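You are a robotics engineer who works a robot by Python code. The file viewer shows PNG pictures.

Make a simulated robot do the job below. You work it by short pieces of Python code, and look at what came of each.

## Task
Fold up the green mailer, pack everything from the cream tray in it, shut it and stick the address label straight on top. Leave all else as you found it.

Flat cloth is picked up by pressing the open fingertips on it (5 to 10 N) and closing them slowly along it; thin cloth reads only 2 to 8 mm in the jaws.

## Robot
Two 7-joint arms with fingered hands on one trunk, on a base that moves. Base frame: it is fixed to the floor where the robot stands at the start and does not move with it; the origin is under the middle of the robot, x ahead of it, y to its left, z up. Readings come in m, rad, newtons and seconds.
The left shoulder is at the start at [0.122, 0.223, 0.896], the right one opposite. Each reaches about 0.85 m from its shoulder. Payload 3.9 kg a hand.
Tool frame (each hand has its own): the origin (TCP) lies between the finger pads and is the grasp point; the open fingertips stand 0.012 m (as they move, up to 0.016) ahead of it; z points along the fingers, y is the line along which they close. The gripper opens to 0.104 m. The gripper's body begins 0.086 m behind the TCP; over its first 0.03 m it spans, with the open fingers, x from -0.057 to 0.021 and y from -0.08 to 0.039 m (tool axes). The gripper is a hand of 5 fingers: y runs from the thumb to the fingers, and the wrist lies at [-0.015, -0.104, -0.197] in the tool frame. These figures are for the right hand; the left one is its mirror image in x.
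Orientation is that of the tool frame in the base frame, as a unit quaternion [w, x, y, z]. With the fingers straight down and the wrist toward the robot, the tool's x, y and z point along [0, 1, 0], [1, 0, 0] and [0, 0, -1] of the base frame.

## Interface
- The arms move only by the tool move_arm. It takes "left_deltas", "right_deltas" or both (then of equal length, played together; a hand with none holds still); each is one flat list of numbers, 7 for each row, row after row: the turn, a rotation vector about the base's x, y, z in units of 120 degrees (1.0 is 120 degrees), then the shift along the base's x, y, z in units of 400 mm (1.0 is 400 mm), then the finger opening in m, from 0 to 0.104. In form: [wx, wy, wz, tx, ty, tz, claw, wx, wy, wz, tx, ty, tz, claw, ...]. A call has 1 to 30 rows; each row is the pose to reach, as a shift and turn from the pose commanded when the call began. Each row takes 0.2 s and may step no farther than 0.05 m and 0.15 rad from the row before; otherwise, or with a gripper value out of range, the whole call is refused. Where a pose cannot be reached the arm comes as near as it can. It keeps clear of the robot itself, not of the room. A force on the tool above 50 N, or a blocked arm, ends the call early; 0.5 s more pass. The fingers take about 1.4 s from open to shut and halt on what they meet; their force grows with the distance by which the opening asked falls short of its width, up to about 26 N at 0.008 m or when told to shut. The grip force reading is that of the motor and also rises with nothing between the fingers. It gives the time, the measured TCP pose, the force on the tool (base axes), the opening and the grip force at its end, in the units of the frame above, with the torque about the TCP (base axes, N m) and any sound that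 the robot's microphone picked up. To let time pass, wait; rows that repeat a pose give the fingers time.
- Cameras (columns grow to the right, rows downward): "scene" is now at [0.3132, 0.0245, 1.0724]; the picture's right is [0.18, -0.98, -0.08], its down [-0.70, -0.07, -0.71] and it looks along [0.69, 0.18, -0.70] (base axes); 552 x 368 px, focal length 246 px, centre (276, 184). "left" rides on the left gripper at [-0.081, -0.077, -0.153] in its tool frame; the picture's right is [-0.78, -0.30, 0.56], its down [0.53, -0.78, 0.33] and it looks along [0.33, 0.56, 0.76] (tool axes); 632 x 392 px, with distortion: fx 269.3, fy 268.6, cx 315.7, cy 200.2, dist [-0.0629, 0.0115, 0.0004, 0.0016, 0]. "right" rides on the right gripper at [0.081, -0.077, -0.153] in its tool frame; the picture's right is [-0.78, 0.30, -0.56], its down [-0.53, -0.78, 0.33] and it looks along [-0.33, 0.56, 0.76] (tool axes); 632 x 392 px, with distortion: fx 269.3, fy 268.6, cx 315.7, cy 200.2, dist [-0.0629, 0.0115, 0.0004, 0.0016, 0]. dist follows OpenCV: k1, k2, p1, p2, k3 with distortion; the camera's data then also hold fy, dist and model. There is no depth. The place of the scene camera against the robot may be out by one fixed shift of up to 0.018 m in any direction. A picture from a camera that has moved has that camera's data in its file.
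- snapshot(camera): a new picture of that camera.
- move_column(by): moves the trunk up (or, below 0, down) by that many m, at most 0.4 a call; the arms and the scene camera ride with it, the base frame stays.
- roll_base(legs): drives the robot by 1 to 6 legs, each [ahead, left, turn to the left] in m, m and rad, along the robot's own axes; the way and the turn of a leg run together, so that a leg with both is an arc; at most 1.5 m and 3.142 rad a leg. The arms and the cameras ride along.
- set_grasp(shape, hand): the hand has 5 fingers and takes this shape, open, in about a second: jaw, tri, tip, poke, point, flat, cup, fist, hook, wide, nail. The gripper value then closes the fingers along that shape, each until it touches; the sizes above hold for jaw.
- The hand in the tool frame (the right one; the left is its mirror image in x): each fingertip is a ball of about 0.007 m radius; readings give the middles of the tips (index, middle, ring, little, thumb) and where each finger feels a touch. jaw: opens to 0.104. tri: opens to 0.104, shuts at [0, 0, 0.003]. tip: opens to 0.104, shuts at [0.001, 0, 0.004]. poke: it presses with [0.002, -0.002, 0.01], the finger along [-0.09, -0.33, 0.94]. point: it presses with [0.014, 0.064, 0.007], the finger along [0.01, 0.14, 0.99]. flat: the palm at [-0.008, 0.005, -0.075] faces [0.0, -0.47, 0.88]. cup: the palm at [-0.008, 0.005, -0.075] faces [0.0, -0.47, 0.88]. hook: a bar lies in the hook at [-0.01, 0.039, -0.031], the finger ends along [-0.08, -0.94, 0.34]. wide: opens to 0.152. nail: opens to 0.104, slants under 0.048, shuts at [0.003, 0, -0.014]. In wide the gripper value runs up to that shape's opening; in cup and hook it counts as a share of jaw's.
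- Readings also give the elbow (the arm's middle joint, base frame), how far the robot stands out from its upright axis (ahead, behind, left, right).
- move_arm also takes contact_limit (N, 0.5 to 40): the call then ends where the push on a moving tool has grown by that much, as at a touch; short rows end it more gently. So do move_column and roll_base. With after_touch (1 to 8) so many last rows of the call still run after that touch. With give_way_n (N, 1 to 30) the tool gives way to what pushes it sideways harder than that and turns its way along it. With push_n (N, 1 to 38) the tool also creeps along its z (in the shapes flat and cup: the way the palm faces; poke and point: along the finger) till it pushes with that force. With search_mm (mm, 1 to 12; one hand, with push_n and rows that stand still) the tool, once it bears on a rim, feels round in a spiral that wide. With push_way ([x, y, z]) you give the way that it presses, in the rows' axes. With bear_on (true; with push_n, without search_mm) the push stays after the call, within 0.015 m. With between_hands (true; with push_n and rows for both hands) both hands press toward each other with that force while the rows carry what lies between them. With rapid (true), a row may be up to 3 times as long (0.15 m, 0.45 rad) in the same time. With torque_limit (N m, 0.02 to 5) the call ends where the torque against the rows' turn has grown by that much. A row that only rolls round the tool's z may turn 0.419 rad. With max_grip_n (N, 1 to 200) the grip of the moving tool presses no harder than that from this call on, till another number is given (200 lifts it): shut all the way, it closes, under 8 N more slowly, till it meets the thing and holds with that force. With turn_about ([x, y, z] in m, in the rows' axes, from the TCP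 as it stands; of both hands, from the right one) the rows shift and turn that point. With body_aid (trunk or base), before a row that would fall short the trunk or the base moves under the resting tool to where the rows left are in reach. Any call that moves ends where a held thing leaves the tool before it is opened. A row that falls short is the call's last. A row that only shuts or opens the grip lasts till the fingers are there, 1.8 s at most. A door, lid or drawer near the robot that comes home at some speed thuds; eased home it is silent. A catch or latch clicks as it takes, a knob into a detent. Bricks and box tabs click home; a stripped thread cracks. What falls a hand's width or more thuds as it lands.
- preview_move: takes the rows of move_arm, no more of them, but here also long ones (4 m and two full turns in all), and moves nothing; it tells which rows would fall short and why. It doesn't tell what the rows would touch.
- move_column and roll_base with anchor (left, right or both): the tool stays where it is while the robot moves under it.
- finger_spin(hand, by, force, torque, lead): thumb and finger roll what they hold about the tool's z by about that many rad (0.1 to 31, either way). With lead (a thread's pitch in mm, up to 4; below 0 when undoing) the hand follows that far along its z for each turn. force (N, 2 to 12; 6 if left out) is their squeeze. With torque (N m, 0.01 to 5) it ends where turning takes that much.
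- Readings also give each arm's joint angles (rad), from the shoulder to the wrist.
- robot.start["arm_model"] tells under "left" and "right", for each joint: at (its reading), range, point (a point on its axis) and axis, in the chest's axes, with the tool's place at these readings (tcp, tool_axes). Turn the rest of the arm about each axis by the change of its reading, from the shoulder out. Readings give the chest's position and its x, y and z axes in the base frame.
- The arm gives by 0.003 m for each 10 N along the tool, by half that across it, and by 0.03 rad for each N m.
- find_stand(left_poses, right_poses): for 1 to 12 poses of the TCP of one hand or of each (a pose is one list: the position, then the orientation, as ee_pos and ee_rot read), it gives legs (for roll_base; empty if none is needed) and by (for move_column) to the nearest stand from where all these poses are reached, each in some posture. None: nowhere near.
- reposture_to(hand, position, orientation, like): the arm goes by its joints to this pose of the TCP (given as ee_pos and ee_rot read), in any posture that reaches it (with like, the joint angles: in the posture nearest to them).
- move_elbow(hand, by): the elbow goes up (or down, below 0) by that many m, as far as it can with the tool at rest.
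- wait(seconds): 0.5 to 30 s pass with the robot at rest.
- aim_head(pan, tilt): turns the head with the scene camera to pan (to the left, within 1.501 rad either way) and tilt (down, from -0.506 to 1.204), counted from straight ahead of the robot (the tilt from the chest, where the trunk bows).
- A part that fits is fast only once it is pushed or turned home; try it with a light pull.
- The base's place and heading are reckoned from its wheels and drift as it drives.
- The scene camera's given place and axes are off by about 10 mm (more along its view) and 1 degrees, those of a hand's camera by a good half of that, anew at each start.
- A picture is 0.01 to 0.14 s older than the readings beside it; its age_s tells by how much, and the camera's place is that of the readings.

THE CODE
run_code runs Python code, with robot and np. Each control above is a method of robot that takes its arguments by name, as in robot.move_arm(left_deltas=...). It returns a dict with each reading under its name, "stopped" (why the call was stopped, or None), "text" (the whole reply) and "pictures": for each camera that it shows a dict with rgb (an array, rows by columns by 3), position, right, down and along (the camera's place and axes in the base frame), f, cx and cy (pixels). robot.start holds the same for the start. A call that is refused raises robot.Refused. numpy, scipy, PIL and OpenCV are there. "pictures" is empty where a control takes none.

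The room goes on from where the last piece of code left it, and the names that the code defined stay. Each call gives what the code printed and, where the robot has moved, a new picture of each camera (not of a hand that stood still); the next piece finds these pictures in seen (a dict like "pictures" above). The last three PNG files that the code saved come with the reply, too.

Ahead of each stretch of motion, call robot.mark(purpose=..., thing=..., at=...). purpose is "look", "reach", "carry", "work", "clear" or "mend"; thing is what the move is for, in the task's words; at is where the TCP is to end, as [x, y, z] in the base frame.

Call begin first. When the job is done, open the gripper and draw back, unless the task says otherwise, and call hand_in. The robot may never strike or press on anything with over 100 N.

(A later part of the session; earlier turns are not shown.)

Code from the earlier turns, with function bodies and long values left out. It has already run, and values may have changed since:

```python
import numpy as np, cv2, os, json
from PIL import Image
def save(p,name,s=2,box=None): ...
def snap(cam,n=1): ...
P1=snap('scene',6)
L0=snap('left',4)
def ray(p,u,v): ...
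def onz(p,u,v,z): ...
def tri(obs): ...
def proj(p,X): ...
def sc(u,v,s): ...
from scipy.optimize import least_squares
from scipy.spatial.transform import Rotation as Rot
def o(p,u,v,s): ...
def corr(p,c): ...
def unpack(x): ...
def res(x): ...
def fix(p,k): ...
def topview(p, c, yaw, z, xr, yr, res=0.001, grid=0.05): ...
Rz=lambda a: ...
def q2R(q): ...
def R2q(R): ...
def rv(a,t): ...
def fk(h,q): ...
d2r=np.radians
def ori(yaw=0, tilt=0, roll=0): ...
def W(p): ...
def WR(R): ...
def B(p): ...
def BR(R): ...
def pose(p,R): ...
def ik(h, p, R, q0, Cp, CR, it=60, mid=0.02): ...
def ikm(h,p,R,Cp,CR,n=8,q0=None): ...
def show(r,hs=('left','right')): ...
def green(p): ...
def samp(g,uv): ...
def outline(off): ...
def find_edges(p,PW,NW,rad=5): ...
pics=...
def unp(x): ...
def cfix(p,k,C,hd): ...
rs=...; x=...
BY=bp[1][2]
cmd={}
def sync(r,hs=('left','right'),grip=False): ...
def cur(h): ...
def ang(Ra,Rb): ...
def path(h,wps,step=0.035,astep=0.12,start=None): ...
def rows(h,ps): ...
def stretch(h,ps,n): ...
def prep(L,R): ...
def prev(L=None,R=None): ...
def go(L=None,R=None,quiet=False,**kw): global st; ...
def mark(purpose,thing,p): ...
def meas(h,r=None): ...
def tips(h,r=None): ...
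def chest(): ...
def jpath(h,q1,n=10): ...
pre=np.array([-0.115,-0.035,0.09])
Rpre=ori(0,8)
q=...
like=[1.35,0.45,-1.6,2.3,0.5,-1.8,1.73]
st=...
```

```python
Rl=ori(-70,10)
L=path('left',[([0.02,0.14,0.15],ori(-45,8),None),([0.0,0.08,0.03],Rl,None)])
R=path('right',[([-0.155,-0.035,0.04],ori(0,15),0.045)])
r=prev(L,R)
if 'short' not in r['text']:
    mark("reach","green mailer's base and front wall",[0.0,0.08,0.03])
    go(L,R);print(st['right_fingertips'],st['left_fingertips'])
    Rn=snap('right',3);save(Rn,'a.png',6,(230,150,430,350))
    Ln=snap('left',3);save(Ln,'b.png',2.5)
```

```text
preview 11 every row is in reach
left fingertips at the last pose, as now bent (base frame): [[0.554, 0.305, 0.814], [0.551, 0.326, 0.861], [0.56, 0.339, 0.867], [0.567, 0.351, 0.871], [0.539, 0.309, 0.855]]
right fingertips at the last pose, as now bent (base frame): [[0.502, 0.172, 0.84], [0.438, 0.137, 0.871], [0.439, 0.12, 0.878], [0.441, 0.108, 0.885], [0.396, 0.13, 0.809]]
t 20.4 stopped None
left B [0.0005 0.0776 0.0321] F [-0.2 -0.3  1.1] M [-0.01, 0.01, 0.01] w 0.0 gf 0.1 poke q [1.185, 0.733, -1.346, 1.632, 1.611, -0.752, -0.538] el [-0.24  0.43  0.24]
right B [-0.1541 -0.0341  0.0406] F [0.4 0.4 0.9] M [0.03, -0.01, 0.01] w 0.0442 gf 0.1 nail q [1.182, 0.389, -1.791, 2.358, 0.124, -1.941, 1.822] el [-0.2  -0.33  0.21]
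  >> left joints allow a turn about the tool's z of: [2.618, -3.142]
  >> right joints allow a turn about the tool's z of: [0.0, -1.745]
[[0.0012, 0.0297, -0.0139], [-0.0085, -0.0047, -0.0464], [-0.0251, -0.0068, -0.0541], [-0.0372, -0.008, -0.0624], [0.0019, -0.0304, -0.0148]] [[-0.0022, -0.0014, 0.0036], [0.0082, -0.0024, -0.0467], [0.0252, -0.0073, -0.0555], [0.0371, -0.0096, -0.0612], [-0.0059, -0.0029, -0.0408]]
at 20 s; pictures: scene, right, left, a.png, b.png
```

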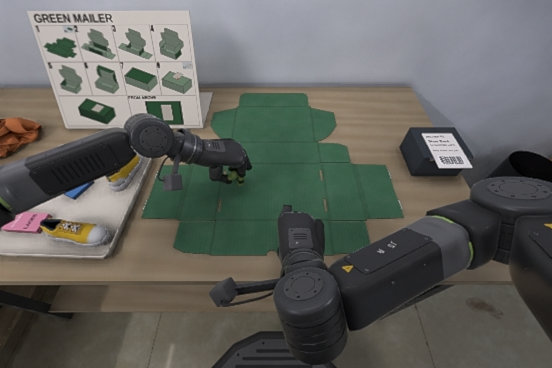

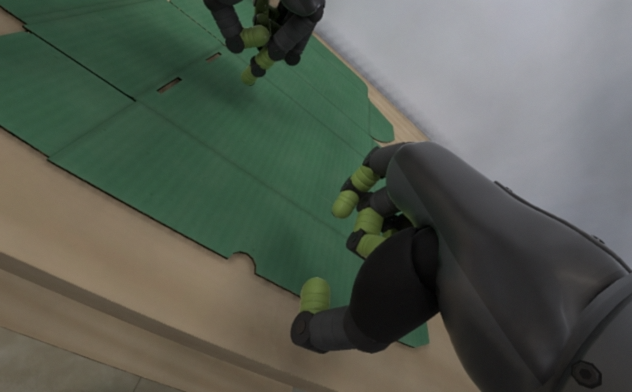

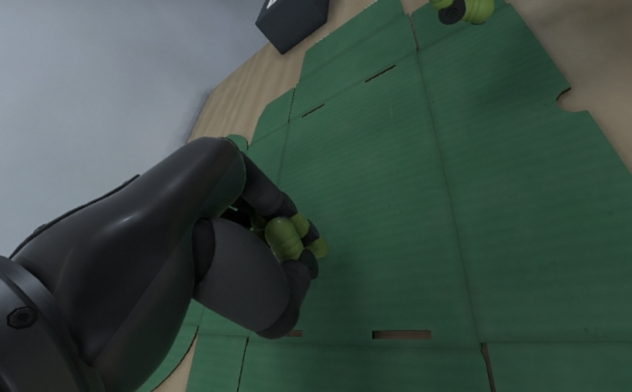

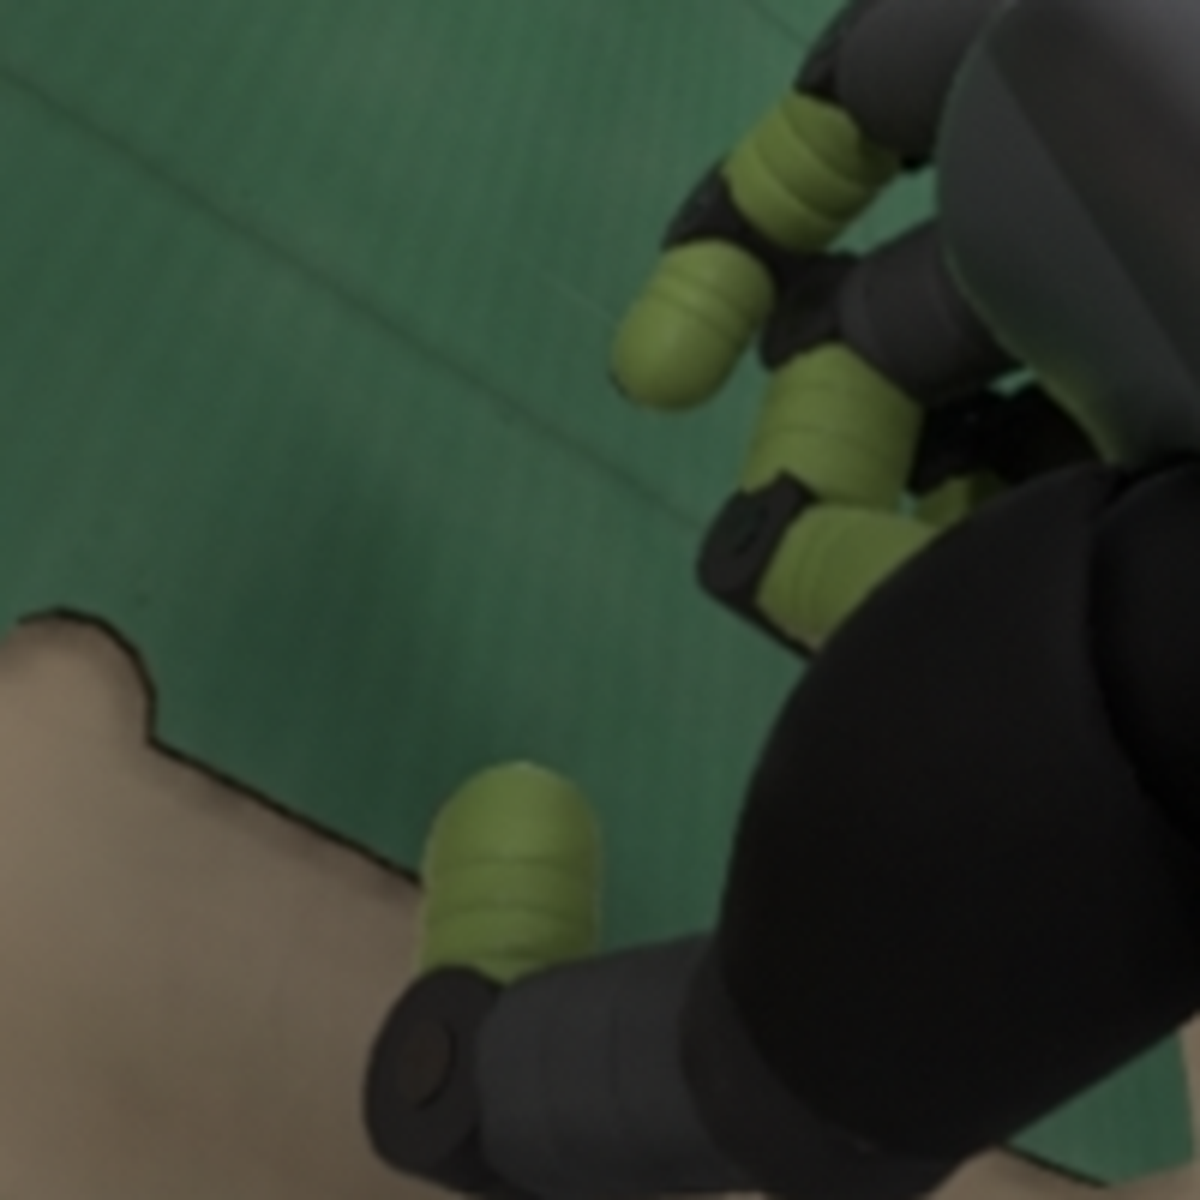

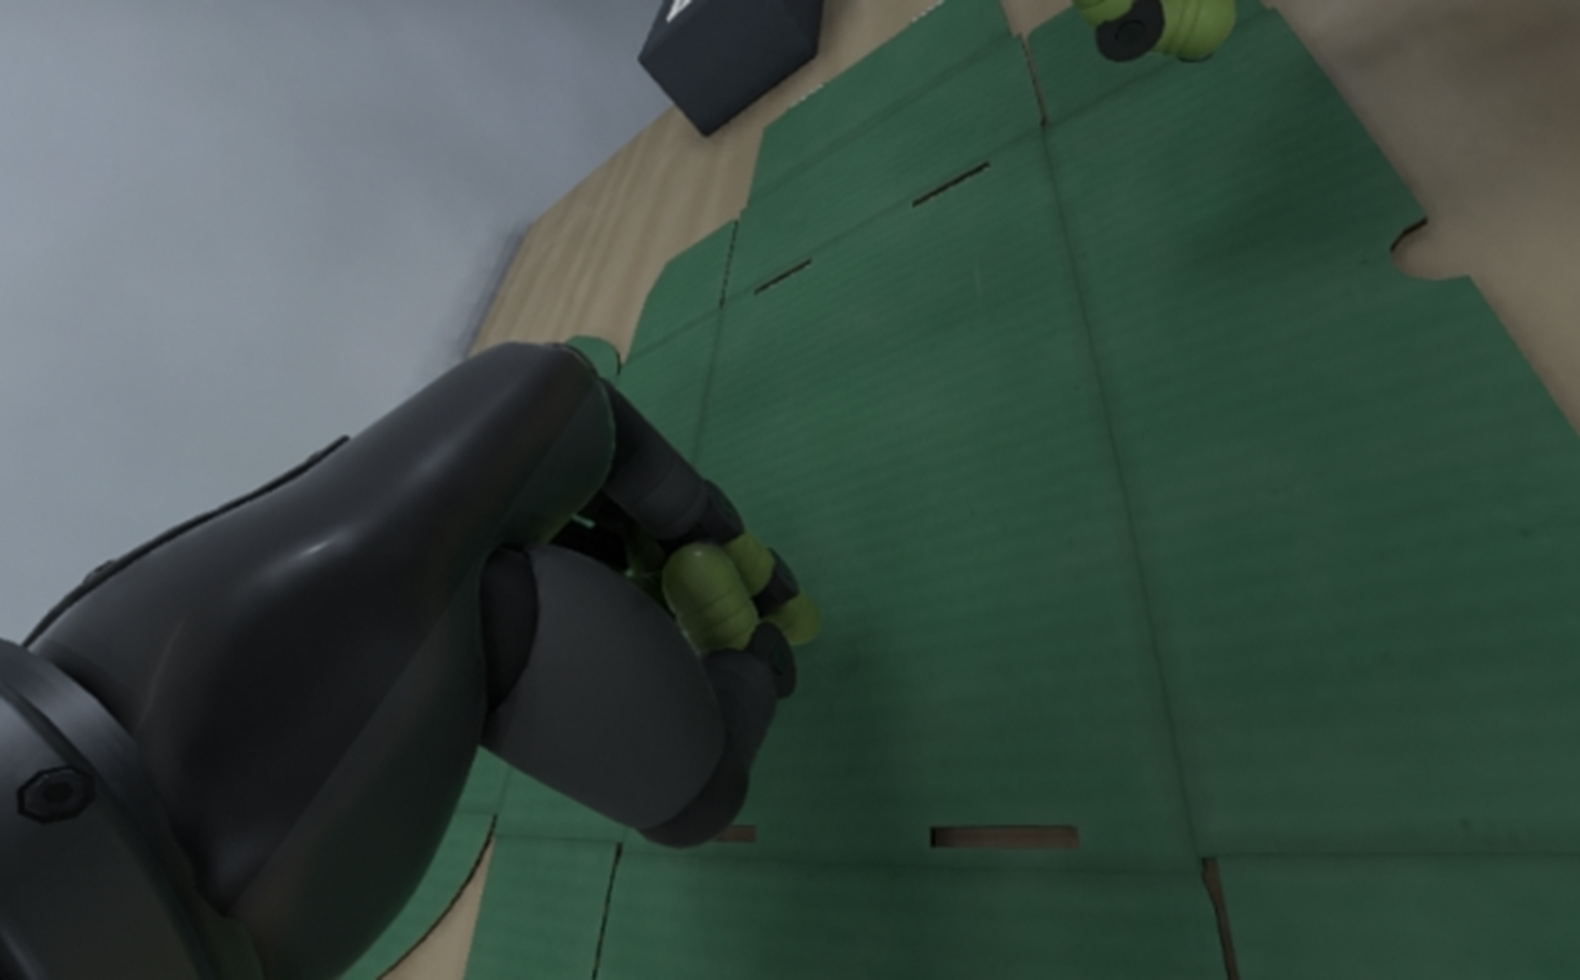

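```python
def toolcam(p,h,r=None):
    r=r or st;q=fix(p,h);R=q2R(r[h+'_ee_rot']);t=np.array(r[h+'_ee_pos'])
    q['position']=R.T@(q['position']-t)
    for k in('right','down','along'):q[k]=R.T@q[k]
    return q
def onx(p,u,v,x):
    o,d=ray(p,u,v);return o+d*(x-o[0])/d[0]
tc=toolcam(Rn,'right')
print('tipproj',(proj(tc,np.array(st['right_fingertips']))-[230,150])*6)
print('IP',onx(tc,230+425/6,150+1058/6,0.010),'DIP idx',onx(tc,230+705/6,150+210/6,0.007),'MCP thumb',onx(tc,230+730/6,150+1030/6,0.003))
print('open nail',onx(tc,230+172/4,100+1033/4,0.004),onx(tc,230+243/4,100+1046/4,0.004),'IP open',onx(tc,230+252/4,100+918/4,0.009), (proj(tc,np.array([0.0003,-0.0586,0.0014]))-[230,100])*4)
im=np.asarray(Rn['rgb']).copy()
save(np.clip(im.astype(float)*1.6,0,255),'a.png',12,(280,265,370,360))
save(np.clip(Ln['rgb'].astype(float)*1.8,0,255),'b.png',12,(420,0,510,50))
```

```text
tipproj [[ 662.0153  336.3697]
 [ 859.9964  573.4216]
 [1040.4632  660.9873]
 [1198.1787  717.9044]
 [ 505.1591  813.7619]]
IP [ 0.01   -0.0564 -0.0292] DIP idx [ 0.007   0.0401 -0.0247] MCP thumb [ 0.003  -0.0509 -0.0574]
open nail [ 0.004  -0.0729  0.    ] [ 0.004  -0.0719 -0.0199] IP open [ 0.009  -0.058  -0.0207] [226.1853 936.5195]
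at 20 s; pictures: a.png, b.png
```

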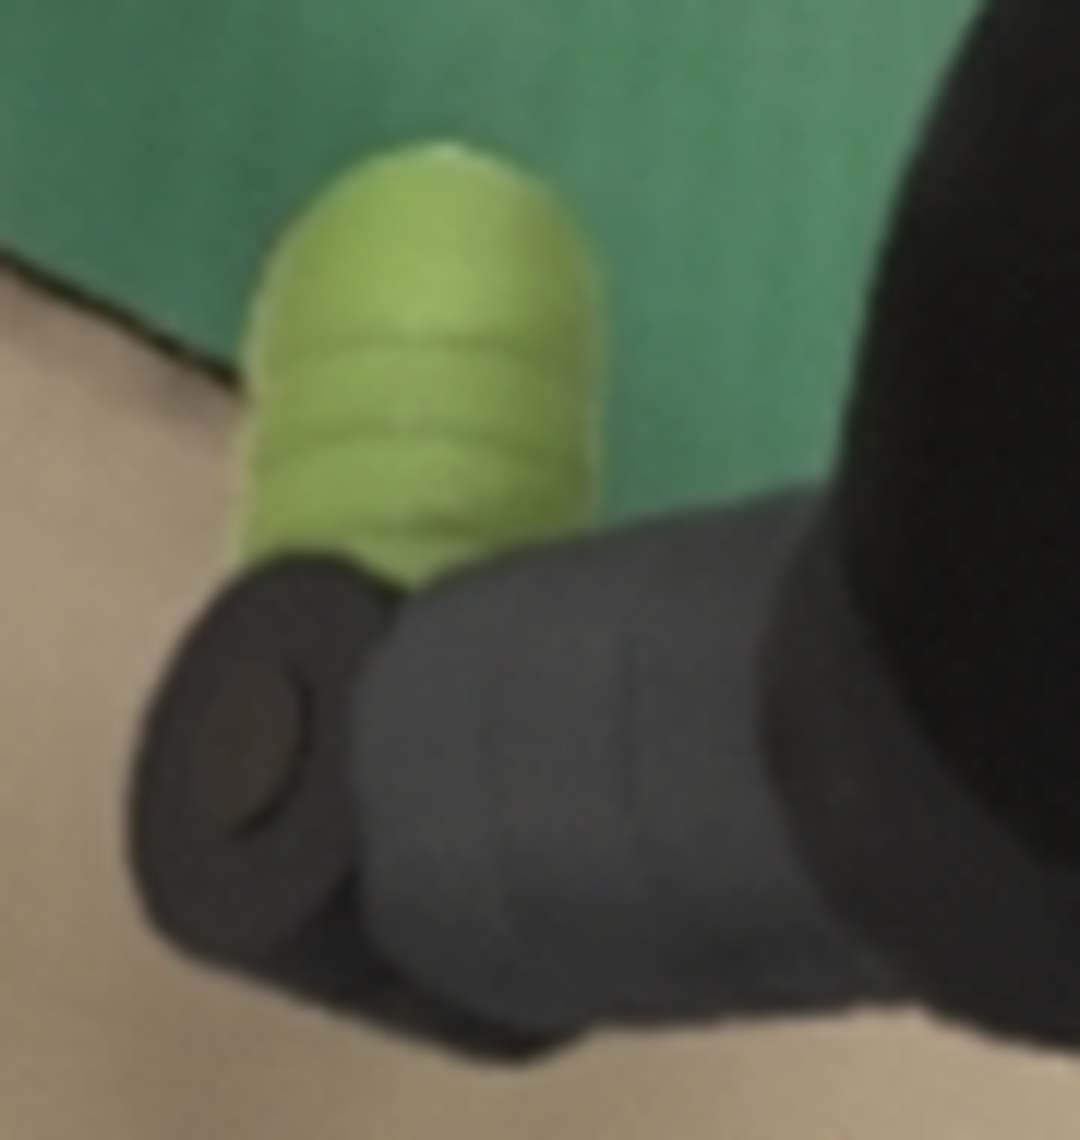

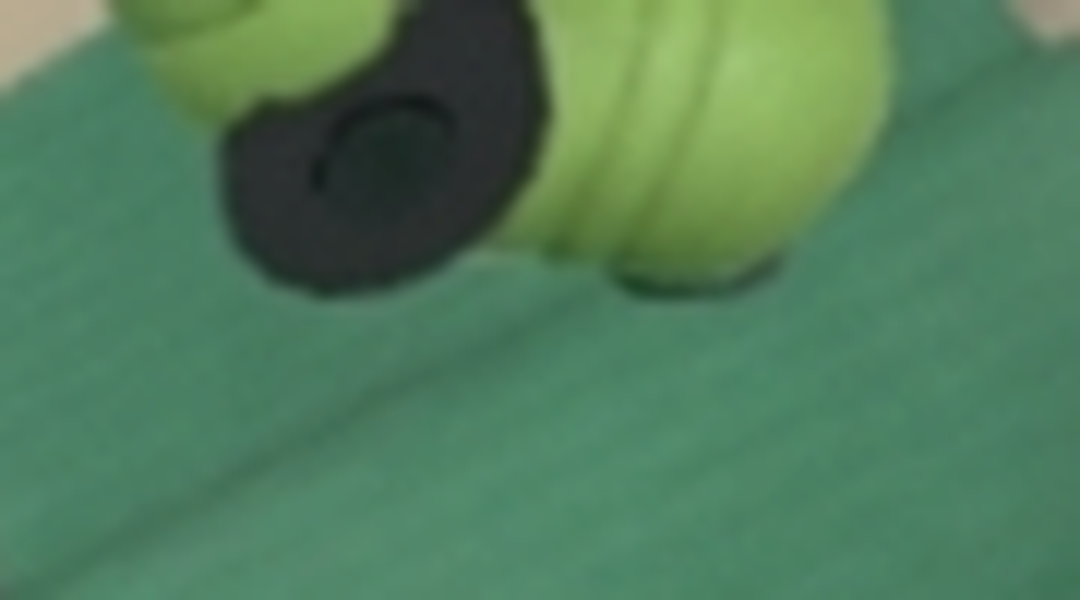

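```python
mark("work","green mailer's base (hold it down)",[0.0,0.08,0.012])
go(L=path('left',[([0,0.08,0.019],None,None,0.006)]+[(None,None,None)]*5),push_n=10,bear_on=True,push_way=[0,0,-1])
print(st['text']);print(tips('left')[0])
```

```text
t 22.4 stopped None
left B [0.0013 0.0758 0.0067] F [-0.6  0.7 10.4] M [-0.09, 0.01, -0.03] w 0.0 gf 0.1 poke q [1.133, 0.712, -1.344, 1.583, 1.616, -0.717, -0.597] el [-0.25  0.42  0.23]
  >> left_mean force: [-0.27, 0.16, 6.44]
  >> left_still pressing with: 10
  >> left_touch: [[-0.0051, 0.0023, 0.0094], -, -, -, -]
  >> right_mean force: [-0.01, 0.21, 0.14]
  >> left joints allow a turn about the tool's z of: [2.443, -3.316]
time: 22.4
left_ee_pos: [0.5541, 0.3098, 0.7926]
left_ee_rot: [0.084, 0.932, 0.351, 0.033]
left_contact_force: [-0.8, 0.4, 10.4]
left_mean force: [-0.27, 0.16, 6.44]
left_still pressing with: 10
left_moment: [-0.09, 0.01, -0.03]
left_grip_width: 0.0
left_grasp_force: 0.1
left_shape: poke
left_fingertips: [[-0.0036, -0.0016, 0.0011], [0.0082, -0.0024, -0.0467], [0.0252, -0.0073, -0.0555], [0.0371, -0.0096, -0.0612], [-0.0059, -0.0029, -0.0408]]
left_touch: [[-0.0051, 0.0023, 0.0094], -, -, -, -]
left_joint angles: [1.133, 0.712, -1.344, 1.583, 1.616, -0.717, -0.597]
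left_elbow: [0.196, 0.5395, 1.0116]
right_ee_pos: [0.4476, 0.1506, 0.826]
right_ee_rot: [0.076, 0.559, 0.819, 0.107]
right_contact_force: [-1.1, -0.5, 0.4]
right_mean force: [-0.01, 0.21, 0.14]
right_moment: [0.0, -0.02, -0.02]
right_grip_width: 0.0442
right_grasp_force: 0.0
right_shape: nail
right_fingertips: [[0.0012, 0.0297, -0.0139], [-0.0085, -0.0047, -0.0464], [-0.0251, -0.0068, -0.0541], [-0.0372, -0.008, -0.0624], [0.0019, -0.0304, -0.0148]]
right_joint angles: [1.182, 0.391, -1.791, 2.356, 0.124, -1.939, 1.822]
right_elbow: [0.518, -0.1388, 0.9911]
left joints allow a turn about the tool's z of: [2.443, -3.316]
trunk travel left (down, up): [-0.25, 0.141]
robot x, y, heading: [0.1126, 0.0574, 0.383]
stands out: [0.566, 0.394, 0.497, 0.399]
chest position: [0.1032, 0.0511, 1.1363]
chest axes: [[0.9263, 0.3697, -0.0725], [-0.3707, 0.9287, -0.0006], [0.0671, 0.0275, 0.9974]]
head pan, tilt: [0.0, 0.848]
[-0.0026  0.0758  0.0053]
at 22 s; pictures: scene, left
```

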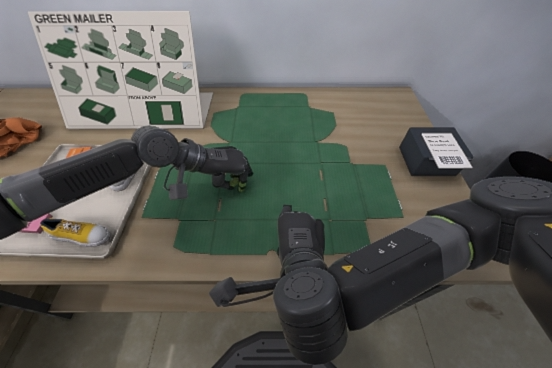

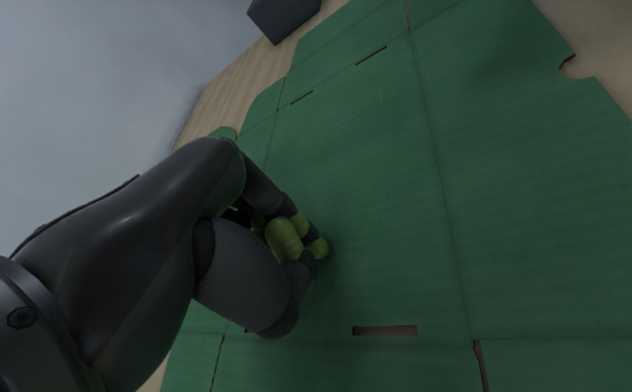

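```python
Ln2=snap('left',3)
pics+= [(Rn,'right',1),(Ln,'left',1),(Ln2,'left',1)]
for rad in(9,6,4):
    C,z,bp,off=unp(x);P,N,I=outline(off);E=[]
    for p,k,j in pics:
        PW=P@Rz(bp[j][2]).T+np.r_[bp[j][:2],z];E.append(find_edges(cfix(p,k,C,0.383*j),PW,N@Rz(bp[j][2]).T,rad))
    s=least_squares(rs,x,loss='soft_l1');x=s.x
    print([len(e) for e in E],np.sqrt(np.mean(s.fun**2)))
C,z,bp,off=unp(x);print(C,z,bp,off,np.sqrt(np.diag(np.linalg.inv(s.jac.T@s.jac)))[21:28])
```

```text
[123, 102, 76, 46, 68, 140, 76, 118, 45, 29, 22] 0.3753690310137933
[130, 112, 88, 47, 84, 171, 82, 120, 46, 29, 24] 0.3581695436877581
[153, 139, 82, 47, 91, 172, 82, 121, 46, 25, 27] 0.3404767770233383
{'scene': array([ 0.0117,  0.0031,  0.0275, -0.0077,  0.0046,  0.0077,  0.0064,  0.003 , -0.0009]), 'left': array([ 0.0042,  0.0025,  0.0077, -0.001 , -0.0032,  0.0038]), 'right': array([-0.0004,  0.0024,  0.009 , -0.0038, -0.0118,  0.0001])} 0.780530705331335 [array([0.5845, 0.241 , 0.3768]), array([0.5839, 0.2377, 0.3716])] [ 0.0005  0.0008  0.0009 -0.0001  0.0015  0.0001  0.0002  0.0004  0.0005  0.002  -0.0001 -0.0009] [0.0015 0.0012 0.0007 0.001  0.0012 0.0008 0.0011]
at 22 s; pictures: none, as the robot has not moved
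```

```python
def rs2(x): return np.r_[rs(x),[(x[21]-0.7838)/0.0005]*4]
s=least_squares(rs2,x,loss='soft_l1');x=s.x
C,z,bp,off=unp(x);print(C,z,bp,np.sqrt(np.mean(s.fun**2)))
CC={k:np.array(v) for k,v in C.items()}; CC['scene'][6:9]=Rz(0.383)@CC['scene'][6:9]
BO=np.r_[bp[1][:2],z-0.0015];BY=bp[1][2]
# where the right camera itself sees the front edge
for u,v in[(230+200/6,150+768/6),(230+400/6,150+872/6),(60,167),(200,243)]: print(B(onz(fix(Rn,'right'),u,v,BO[2]+0.0008)))
TH=np.array([0.0019,-0.0304,-0.0148])
def at(tip,R,off=TH): return np.array(tip,float)-R@off
Rs=ori(0,10)
print(tips('right')[4])
mark("reach","green mailer's front wall",at([-0.183,-0.035,0.009],Rs))
go(R=path('right',[(at([-0.183,-0.035,0.02],Rs),Rs,0.045)]),quiet=True)
go(R=path('right',[(at([-0.183,-0.035,0.004],Rs),Rs,0.045,0.002)]),contact_limit=2)
print(tips('right')[4],st['right_fingertips'])
```

```text
{'scene': array([ 0.0117,  0.0028,  0.0277, -0.0079,  0.0044,  0.0076,  0.0064,  0.0032,  0.0024]), 'left': array([ 0.002 ,  0.0014,  0.0055, -0.0013, -0.0033,  0.0036]), 'right': array([ 0.0021,  0.0004,  0.0067, -0.0044, -0.0132, -0.0008])} 0.783715424528464 [array([0.5849, 0.2415, 0.377 ]), array([0.5841, 0.2381, 0.3722])] 0.34654008932490876
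[-0.1697 -0.0186  0.0008]
[-0.1697 -0.0488  0.0008]
[-0.1699  0.1235  0.0008]
[-0.1689  0.0324  0.0008]
[-0.1922 -0.0299  0.0502]
t 25.7 stopped None
right B [-0.1489 -0.0355 -0.003 ] F [-0.3  0.1  0.9] M [0.0, 0.04, -0.01] w 0.0442 gf 0.0 nail q [1.14, 0.436, -1.806, 2.243, 0.148, -1.773, 1.817] el [-0.21 -0.34  0.2 ]
  >> left_still pressing with: 10
  >> left_touch: [[-0.0052, 0.0041, 0.0109], -, -, -, -]
  >> right_touch: [-, -, -, -, [-0.0022, -0.0324, -0.0069]]
  >> right joints allow a turn about the tool's z of: [0.349, -1.745]
[-0.1814 -0.0335  0.0063] [[0.0012, 0.0297, -0.0139], [-0.0085, -0.0047, -0.0464], [-0.0251, -0.0068, -0.0541], [-0.0372, -0.008, -0.0624], [0.0019, -0.0304, -0.0148]]
at 26 s; pictures: scene, right
```

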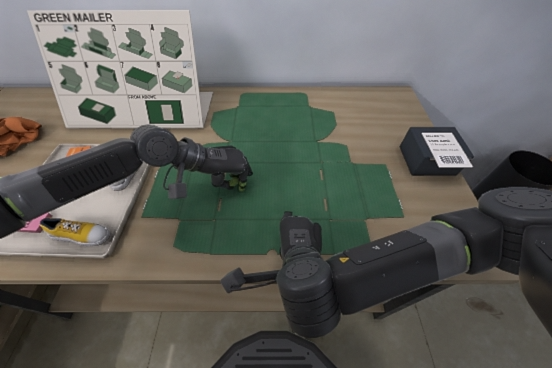

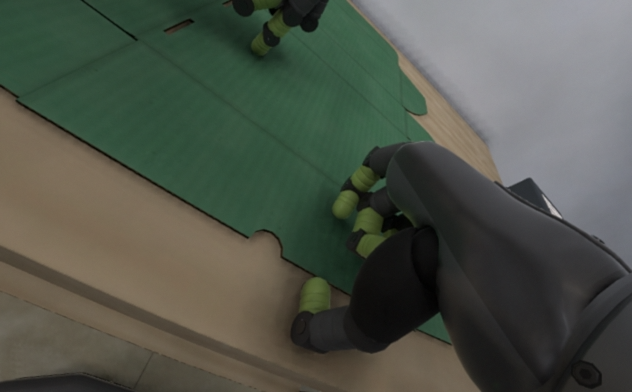

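```python
mark("work","green mailer's front wall",at([-0.168,-0.035,0.003],Rs))
go(R=path('right',[(at([-0.179,-0.035,0.003],Rs),Rs,0.045,0.004),(at([-0.168,-0.035,0.003],Rs),Rs,0.045,0.002)]),contact_limit=6)
print(tips('right')[4],st['right_fingertips'],st['left_contact_force'])
Rn=snap('right',3);save(Rn,'a.png',8,(230,210,390,360))
```

```text
t 26.9 stopped stopped in row 4 (right hand): the force on the tool changed by as much as was asked; the commanded pose now lies on the row's line, as far along as the tool got
right B [-0.1462 -0.0357 -0.0029] F [-0.5  0.2  4. ] M [-0.09, 0.1, 0.0] w 0.0452 gf 0.0 nail q [1.14, 0.438, -1.799, 2.238, 0.154, -1.766, 1.81] el [-0.21 -0.34  0.2 ]
  >> left_still pressing with: 10
  >> left_touch: [[-0.005, 0.0044, 0.012], -, -, -, -]
  >> right_touch: [-, -, -, -, [-0.0025, -0.0342, -0.0069]]
  >> right joints allow a turn about the tool's z of: [0.349, -1.745]
  >> stopped in row 4 (right hand): the force on the tool changed by as much as was asked; the commanded pose now lies on the row's line, as far along as the tool got
[-0.1793 -0.0341  0.0058] [[0.0012, 0.0297, -0.0139], [-0.0085, -0.0047, -0.0464], [-0.0251, -0.0068, -0.0541], [-0.0372, -0.008, -0.0624], [0.0014, -0.0312, -0.0142]] [-2.1, 2.0, 7.7]
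at 27 s; pictures: scene, a.png
```

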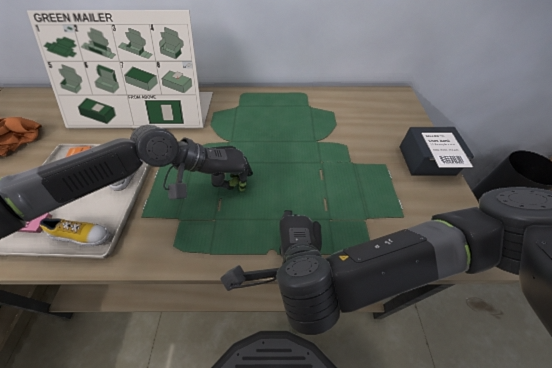

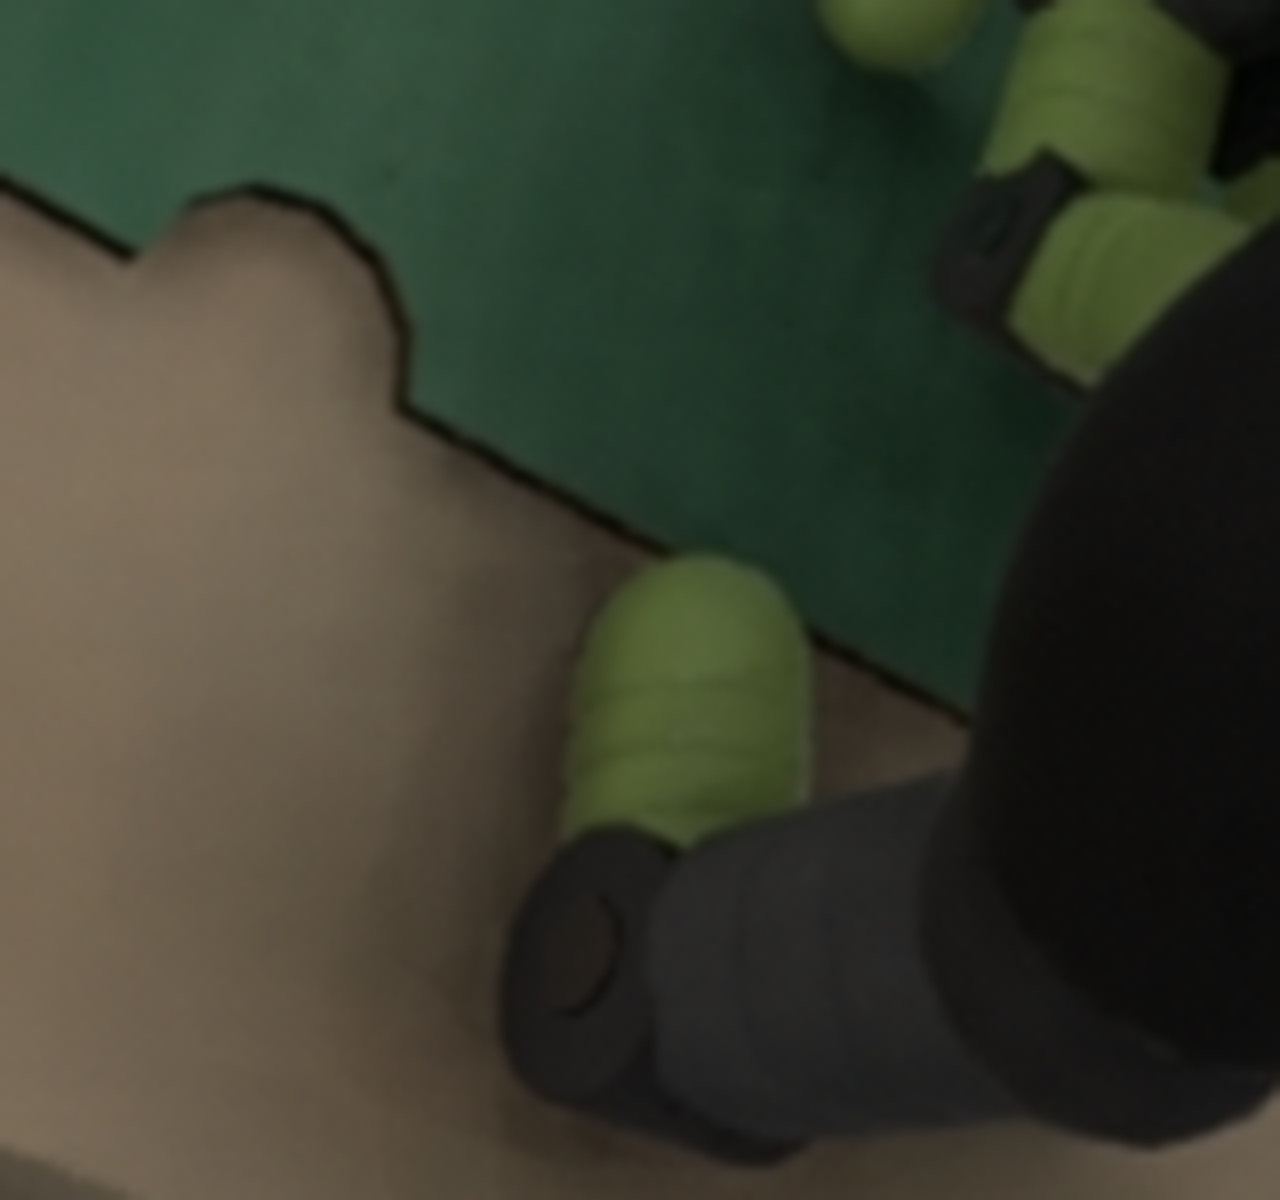

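```python
p,R_,g=cur('right')
go(R=path('right',[(p+[0.012,0,0.0003],None,0.045,0.002)]),contact_limit=6)
print(tips('right')[4],st['right_fingertips'],st['left_contact_force'],tips('left')[0])
Rn=snap('right',3);save(Rn,'a.png',8,(230,210,390,360))
```

```text
t 28.8 stopped stopped in row 7 (right hand): the force on the tool changed by as much as was asked; the commanded pose now lies on the row's line, as far along as the tool got
right B [-0.1409 -0.036  -0.003 ] F [-2.7  0.3  2.2] M [-0.03, 0.06, -0.04] w 0.044 gf 0.1 nail q [1.141, 0.445, -1.789, 2.227, 0.159, -1.751, 1.798] el [-0.21 -0.35  0.2 ]
  >> left_still pressing with: 10
  >> left_touch: [[-0.0035, 0.0063, 0.0108], -, -, -, -]
  >> right_touch: [-, -, -, -, [-0.0023, -0.0296, -0.0068]]
  >> right joints allow a turn about the tool's z of: [0.349, -1.571]
  >> stopped in row 7 (right hand): the force on the tool changed by as much as was asked; the commanded pose now lies on the row's line, as far along as the tool got
[-0.1737 -0.035   0.0054] [[0.0012, 0.0297, -0.0139], [-0.0085, -0.0047, -0.0464], [-0.0251, -0.0068, -0.0541], [-0.0372, -0.008, -0.0624], [0.0008, -0.0309, -0.0139]] [-0.8, 1.7, 10.6] [-0.0042  0.0747  0.0061]
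at 29 s; pictures: scene, right, a.png
```

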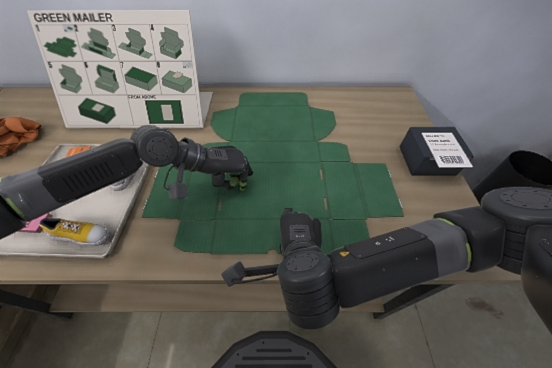

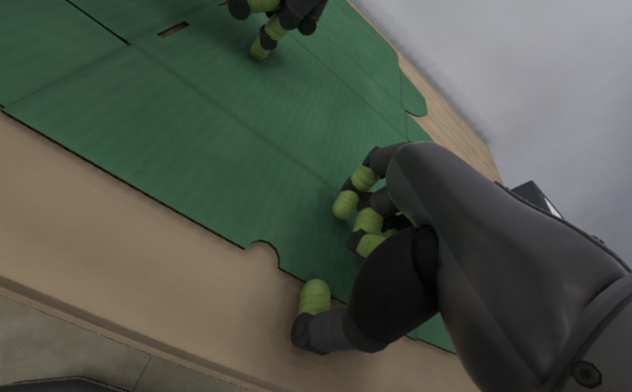

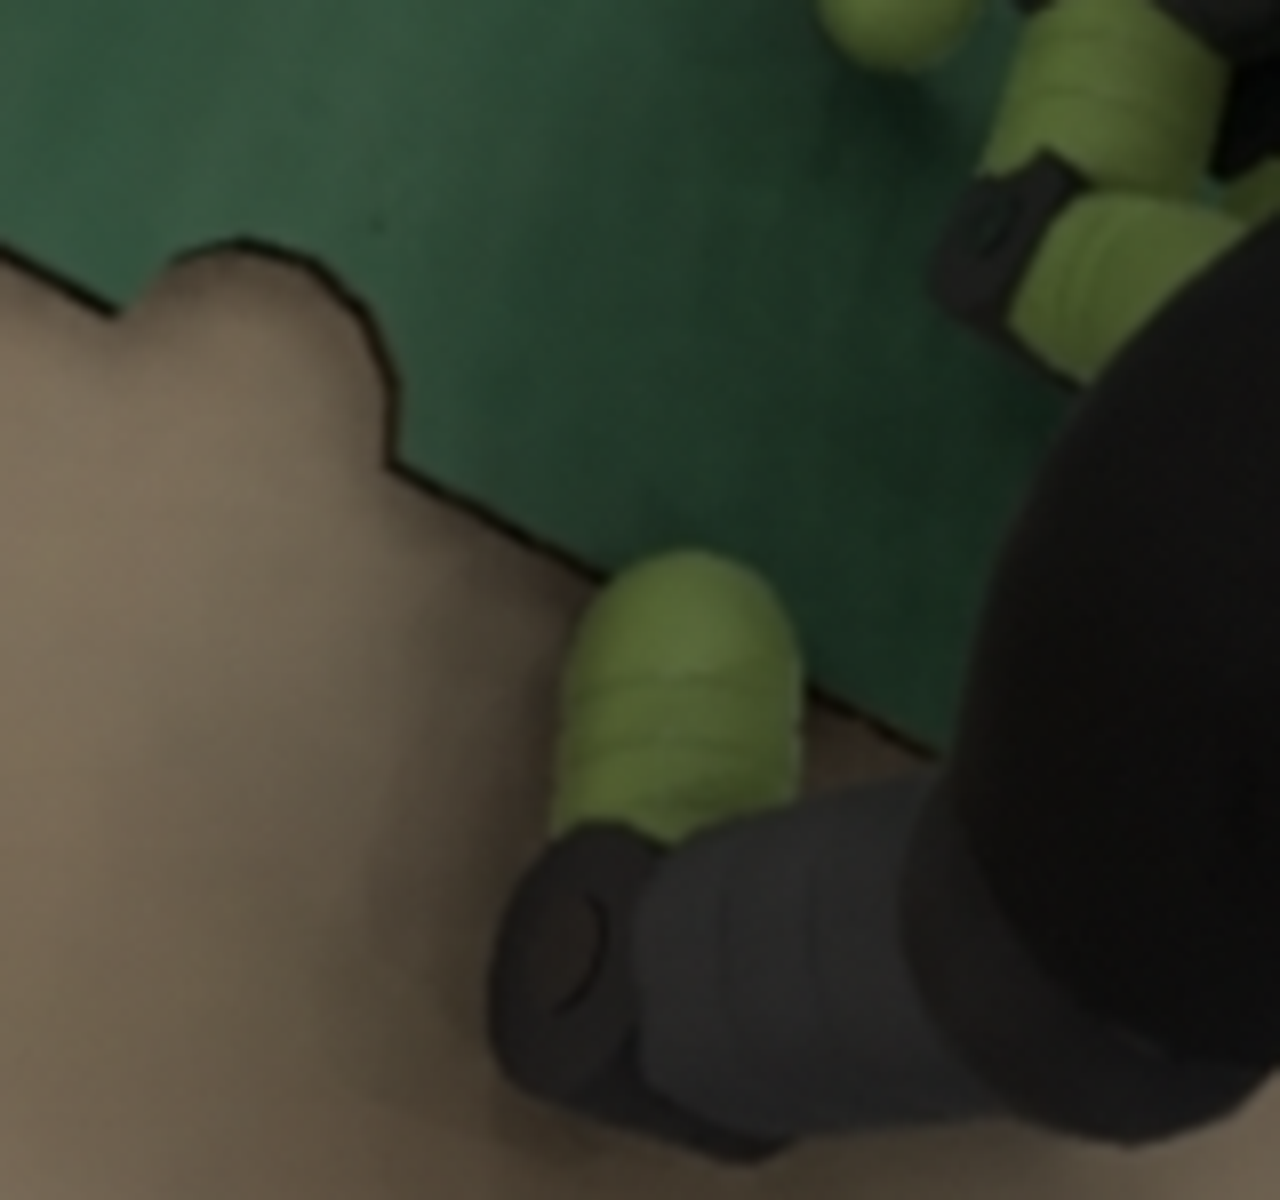

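```python
p,R_,g=cur('right');pf0=p.copy()
def arcF(a,push=0.0): return pf0+np.array([0.082*(1-np.cos(d2r(a)))+push,0,0.082*np.sin(d2r(a))])
mark("work","green mailer's front wall",arcF(12))
go(R=path('right',[(arcF(a,0.0007),None,0.045) for a in(2,4,6,9,12)]))
print(tips('right')[4],st['right_fingertips'],st['left_contact_force'],tips('left')[0])
Rn=snap('right',3);save(Rn,'a.png',8,(230,210,390,360))
```

```text
t 30.3 stopped None
right B [-0.1371 -0.0378  0.012 ] F [ 0.6 -0.   0.8] M [0.01, 0.0, -0.04] w 0.0446 gf 0.1 nail q [1.162, 0.449, -1.754, 2.257, 0.192, -1.775, 1.778] el [-0.21 -0.35  0.21]
  >> left_still pressing with: 10
  >> left_touch: [[-0.0052, 0.0066, 0.012], -, -, -, -]
  >> right joints allow a turn about the tool's z of: [0.349, -1.571]
[-0.1691 -0.0374  0.0211] [[0.0012, 0.0297, -0.0139], [-0.0085, -0.0047, -0.0464], [-0.0251, -0.0068, -0.0541], [-0.0372, -0.008, -0.0624], [0.0003, -0.0299, -0.0145]] [1.5, 2.3, 9.4] [-0.0024  0.0754  0.0085]
at 30 s; pictures: scene, right, a.png
```

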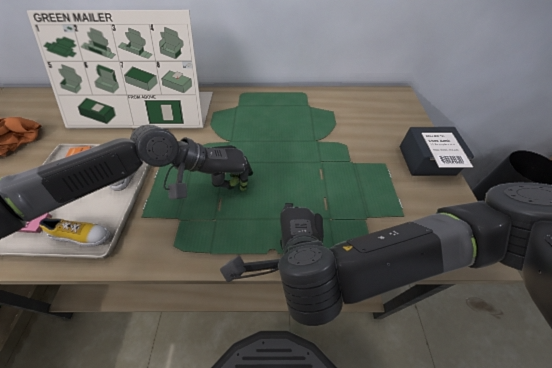

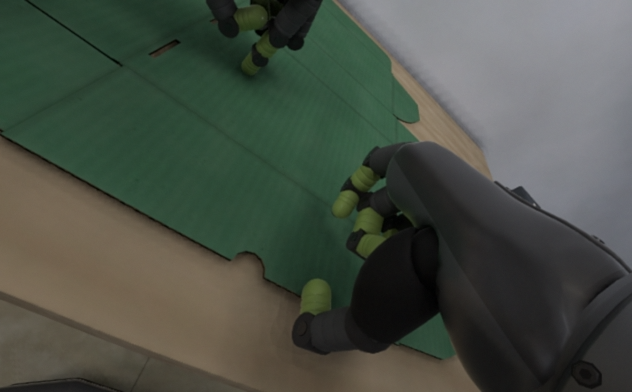

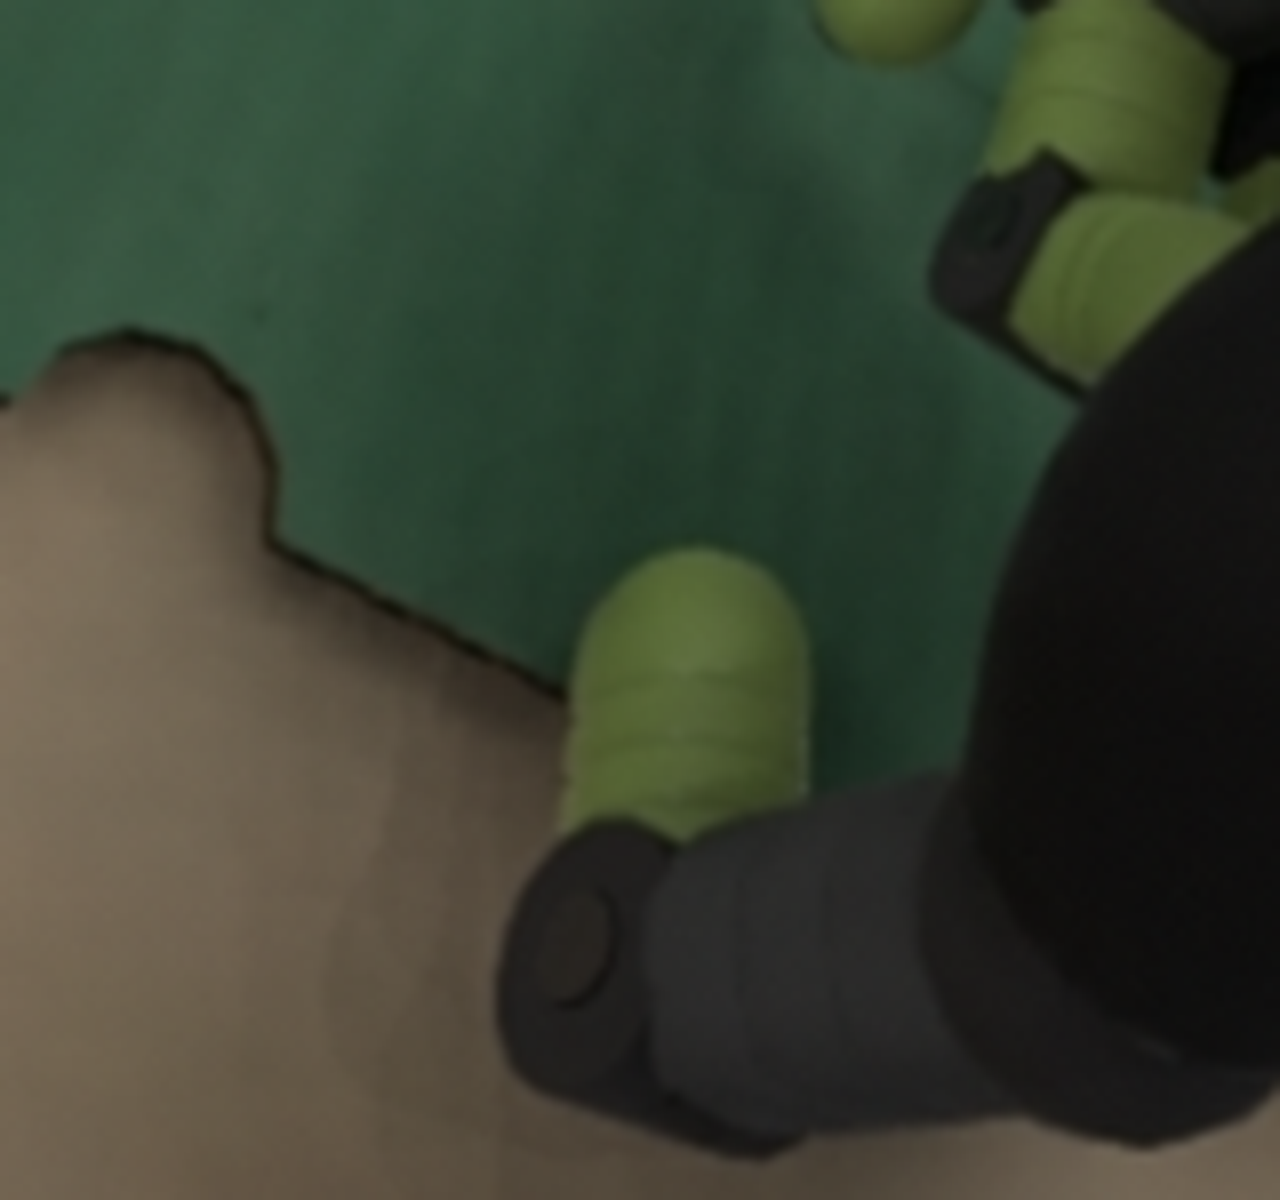

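```python
Rn=snap('right',6);Ln=snap('left',6)
def bright(p,g=1.8,gam=0.8): return np.clip(255*(np.asarray(p['rgb'])/255.*g)**gam,0,255)
save(bright(Rn),'a.png',12,(195,0,315,90))
def crop(p,box,s,g=1.5):
    im=Image.fromarray(bright(p,g).astype(np.uint8)).crop(box);return im.resize((int(im.width*s),int(im.height*s)),Image.BICUBIC)
def montage(ims,name):
    w=sum(i.width for i in ims);h=max(i.height for i in ims);m=Image.new('RGB',(w,h));x_=0
    for i in ims:m.paste(i,(x_,0));x_+=i.width
    m.save(name)
montage([crop(P1,(268,0,310,56),16),crop(L0,(315,300,370,365),14)],'b.png')
save(bright(Ln,1.2),'c.png',2.5)
```

```text
at 30 s; pictures: a.png, b.png, c.png
```

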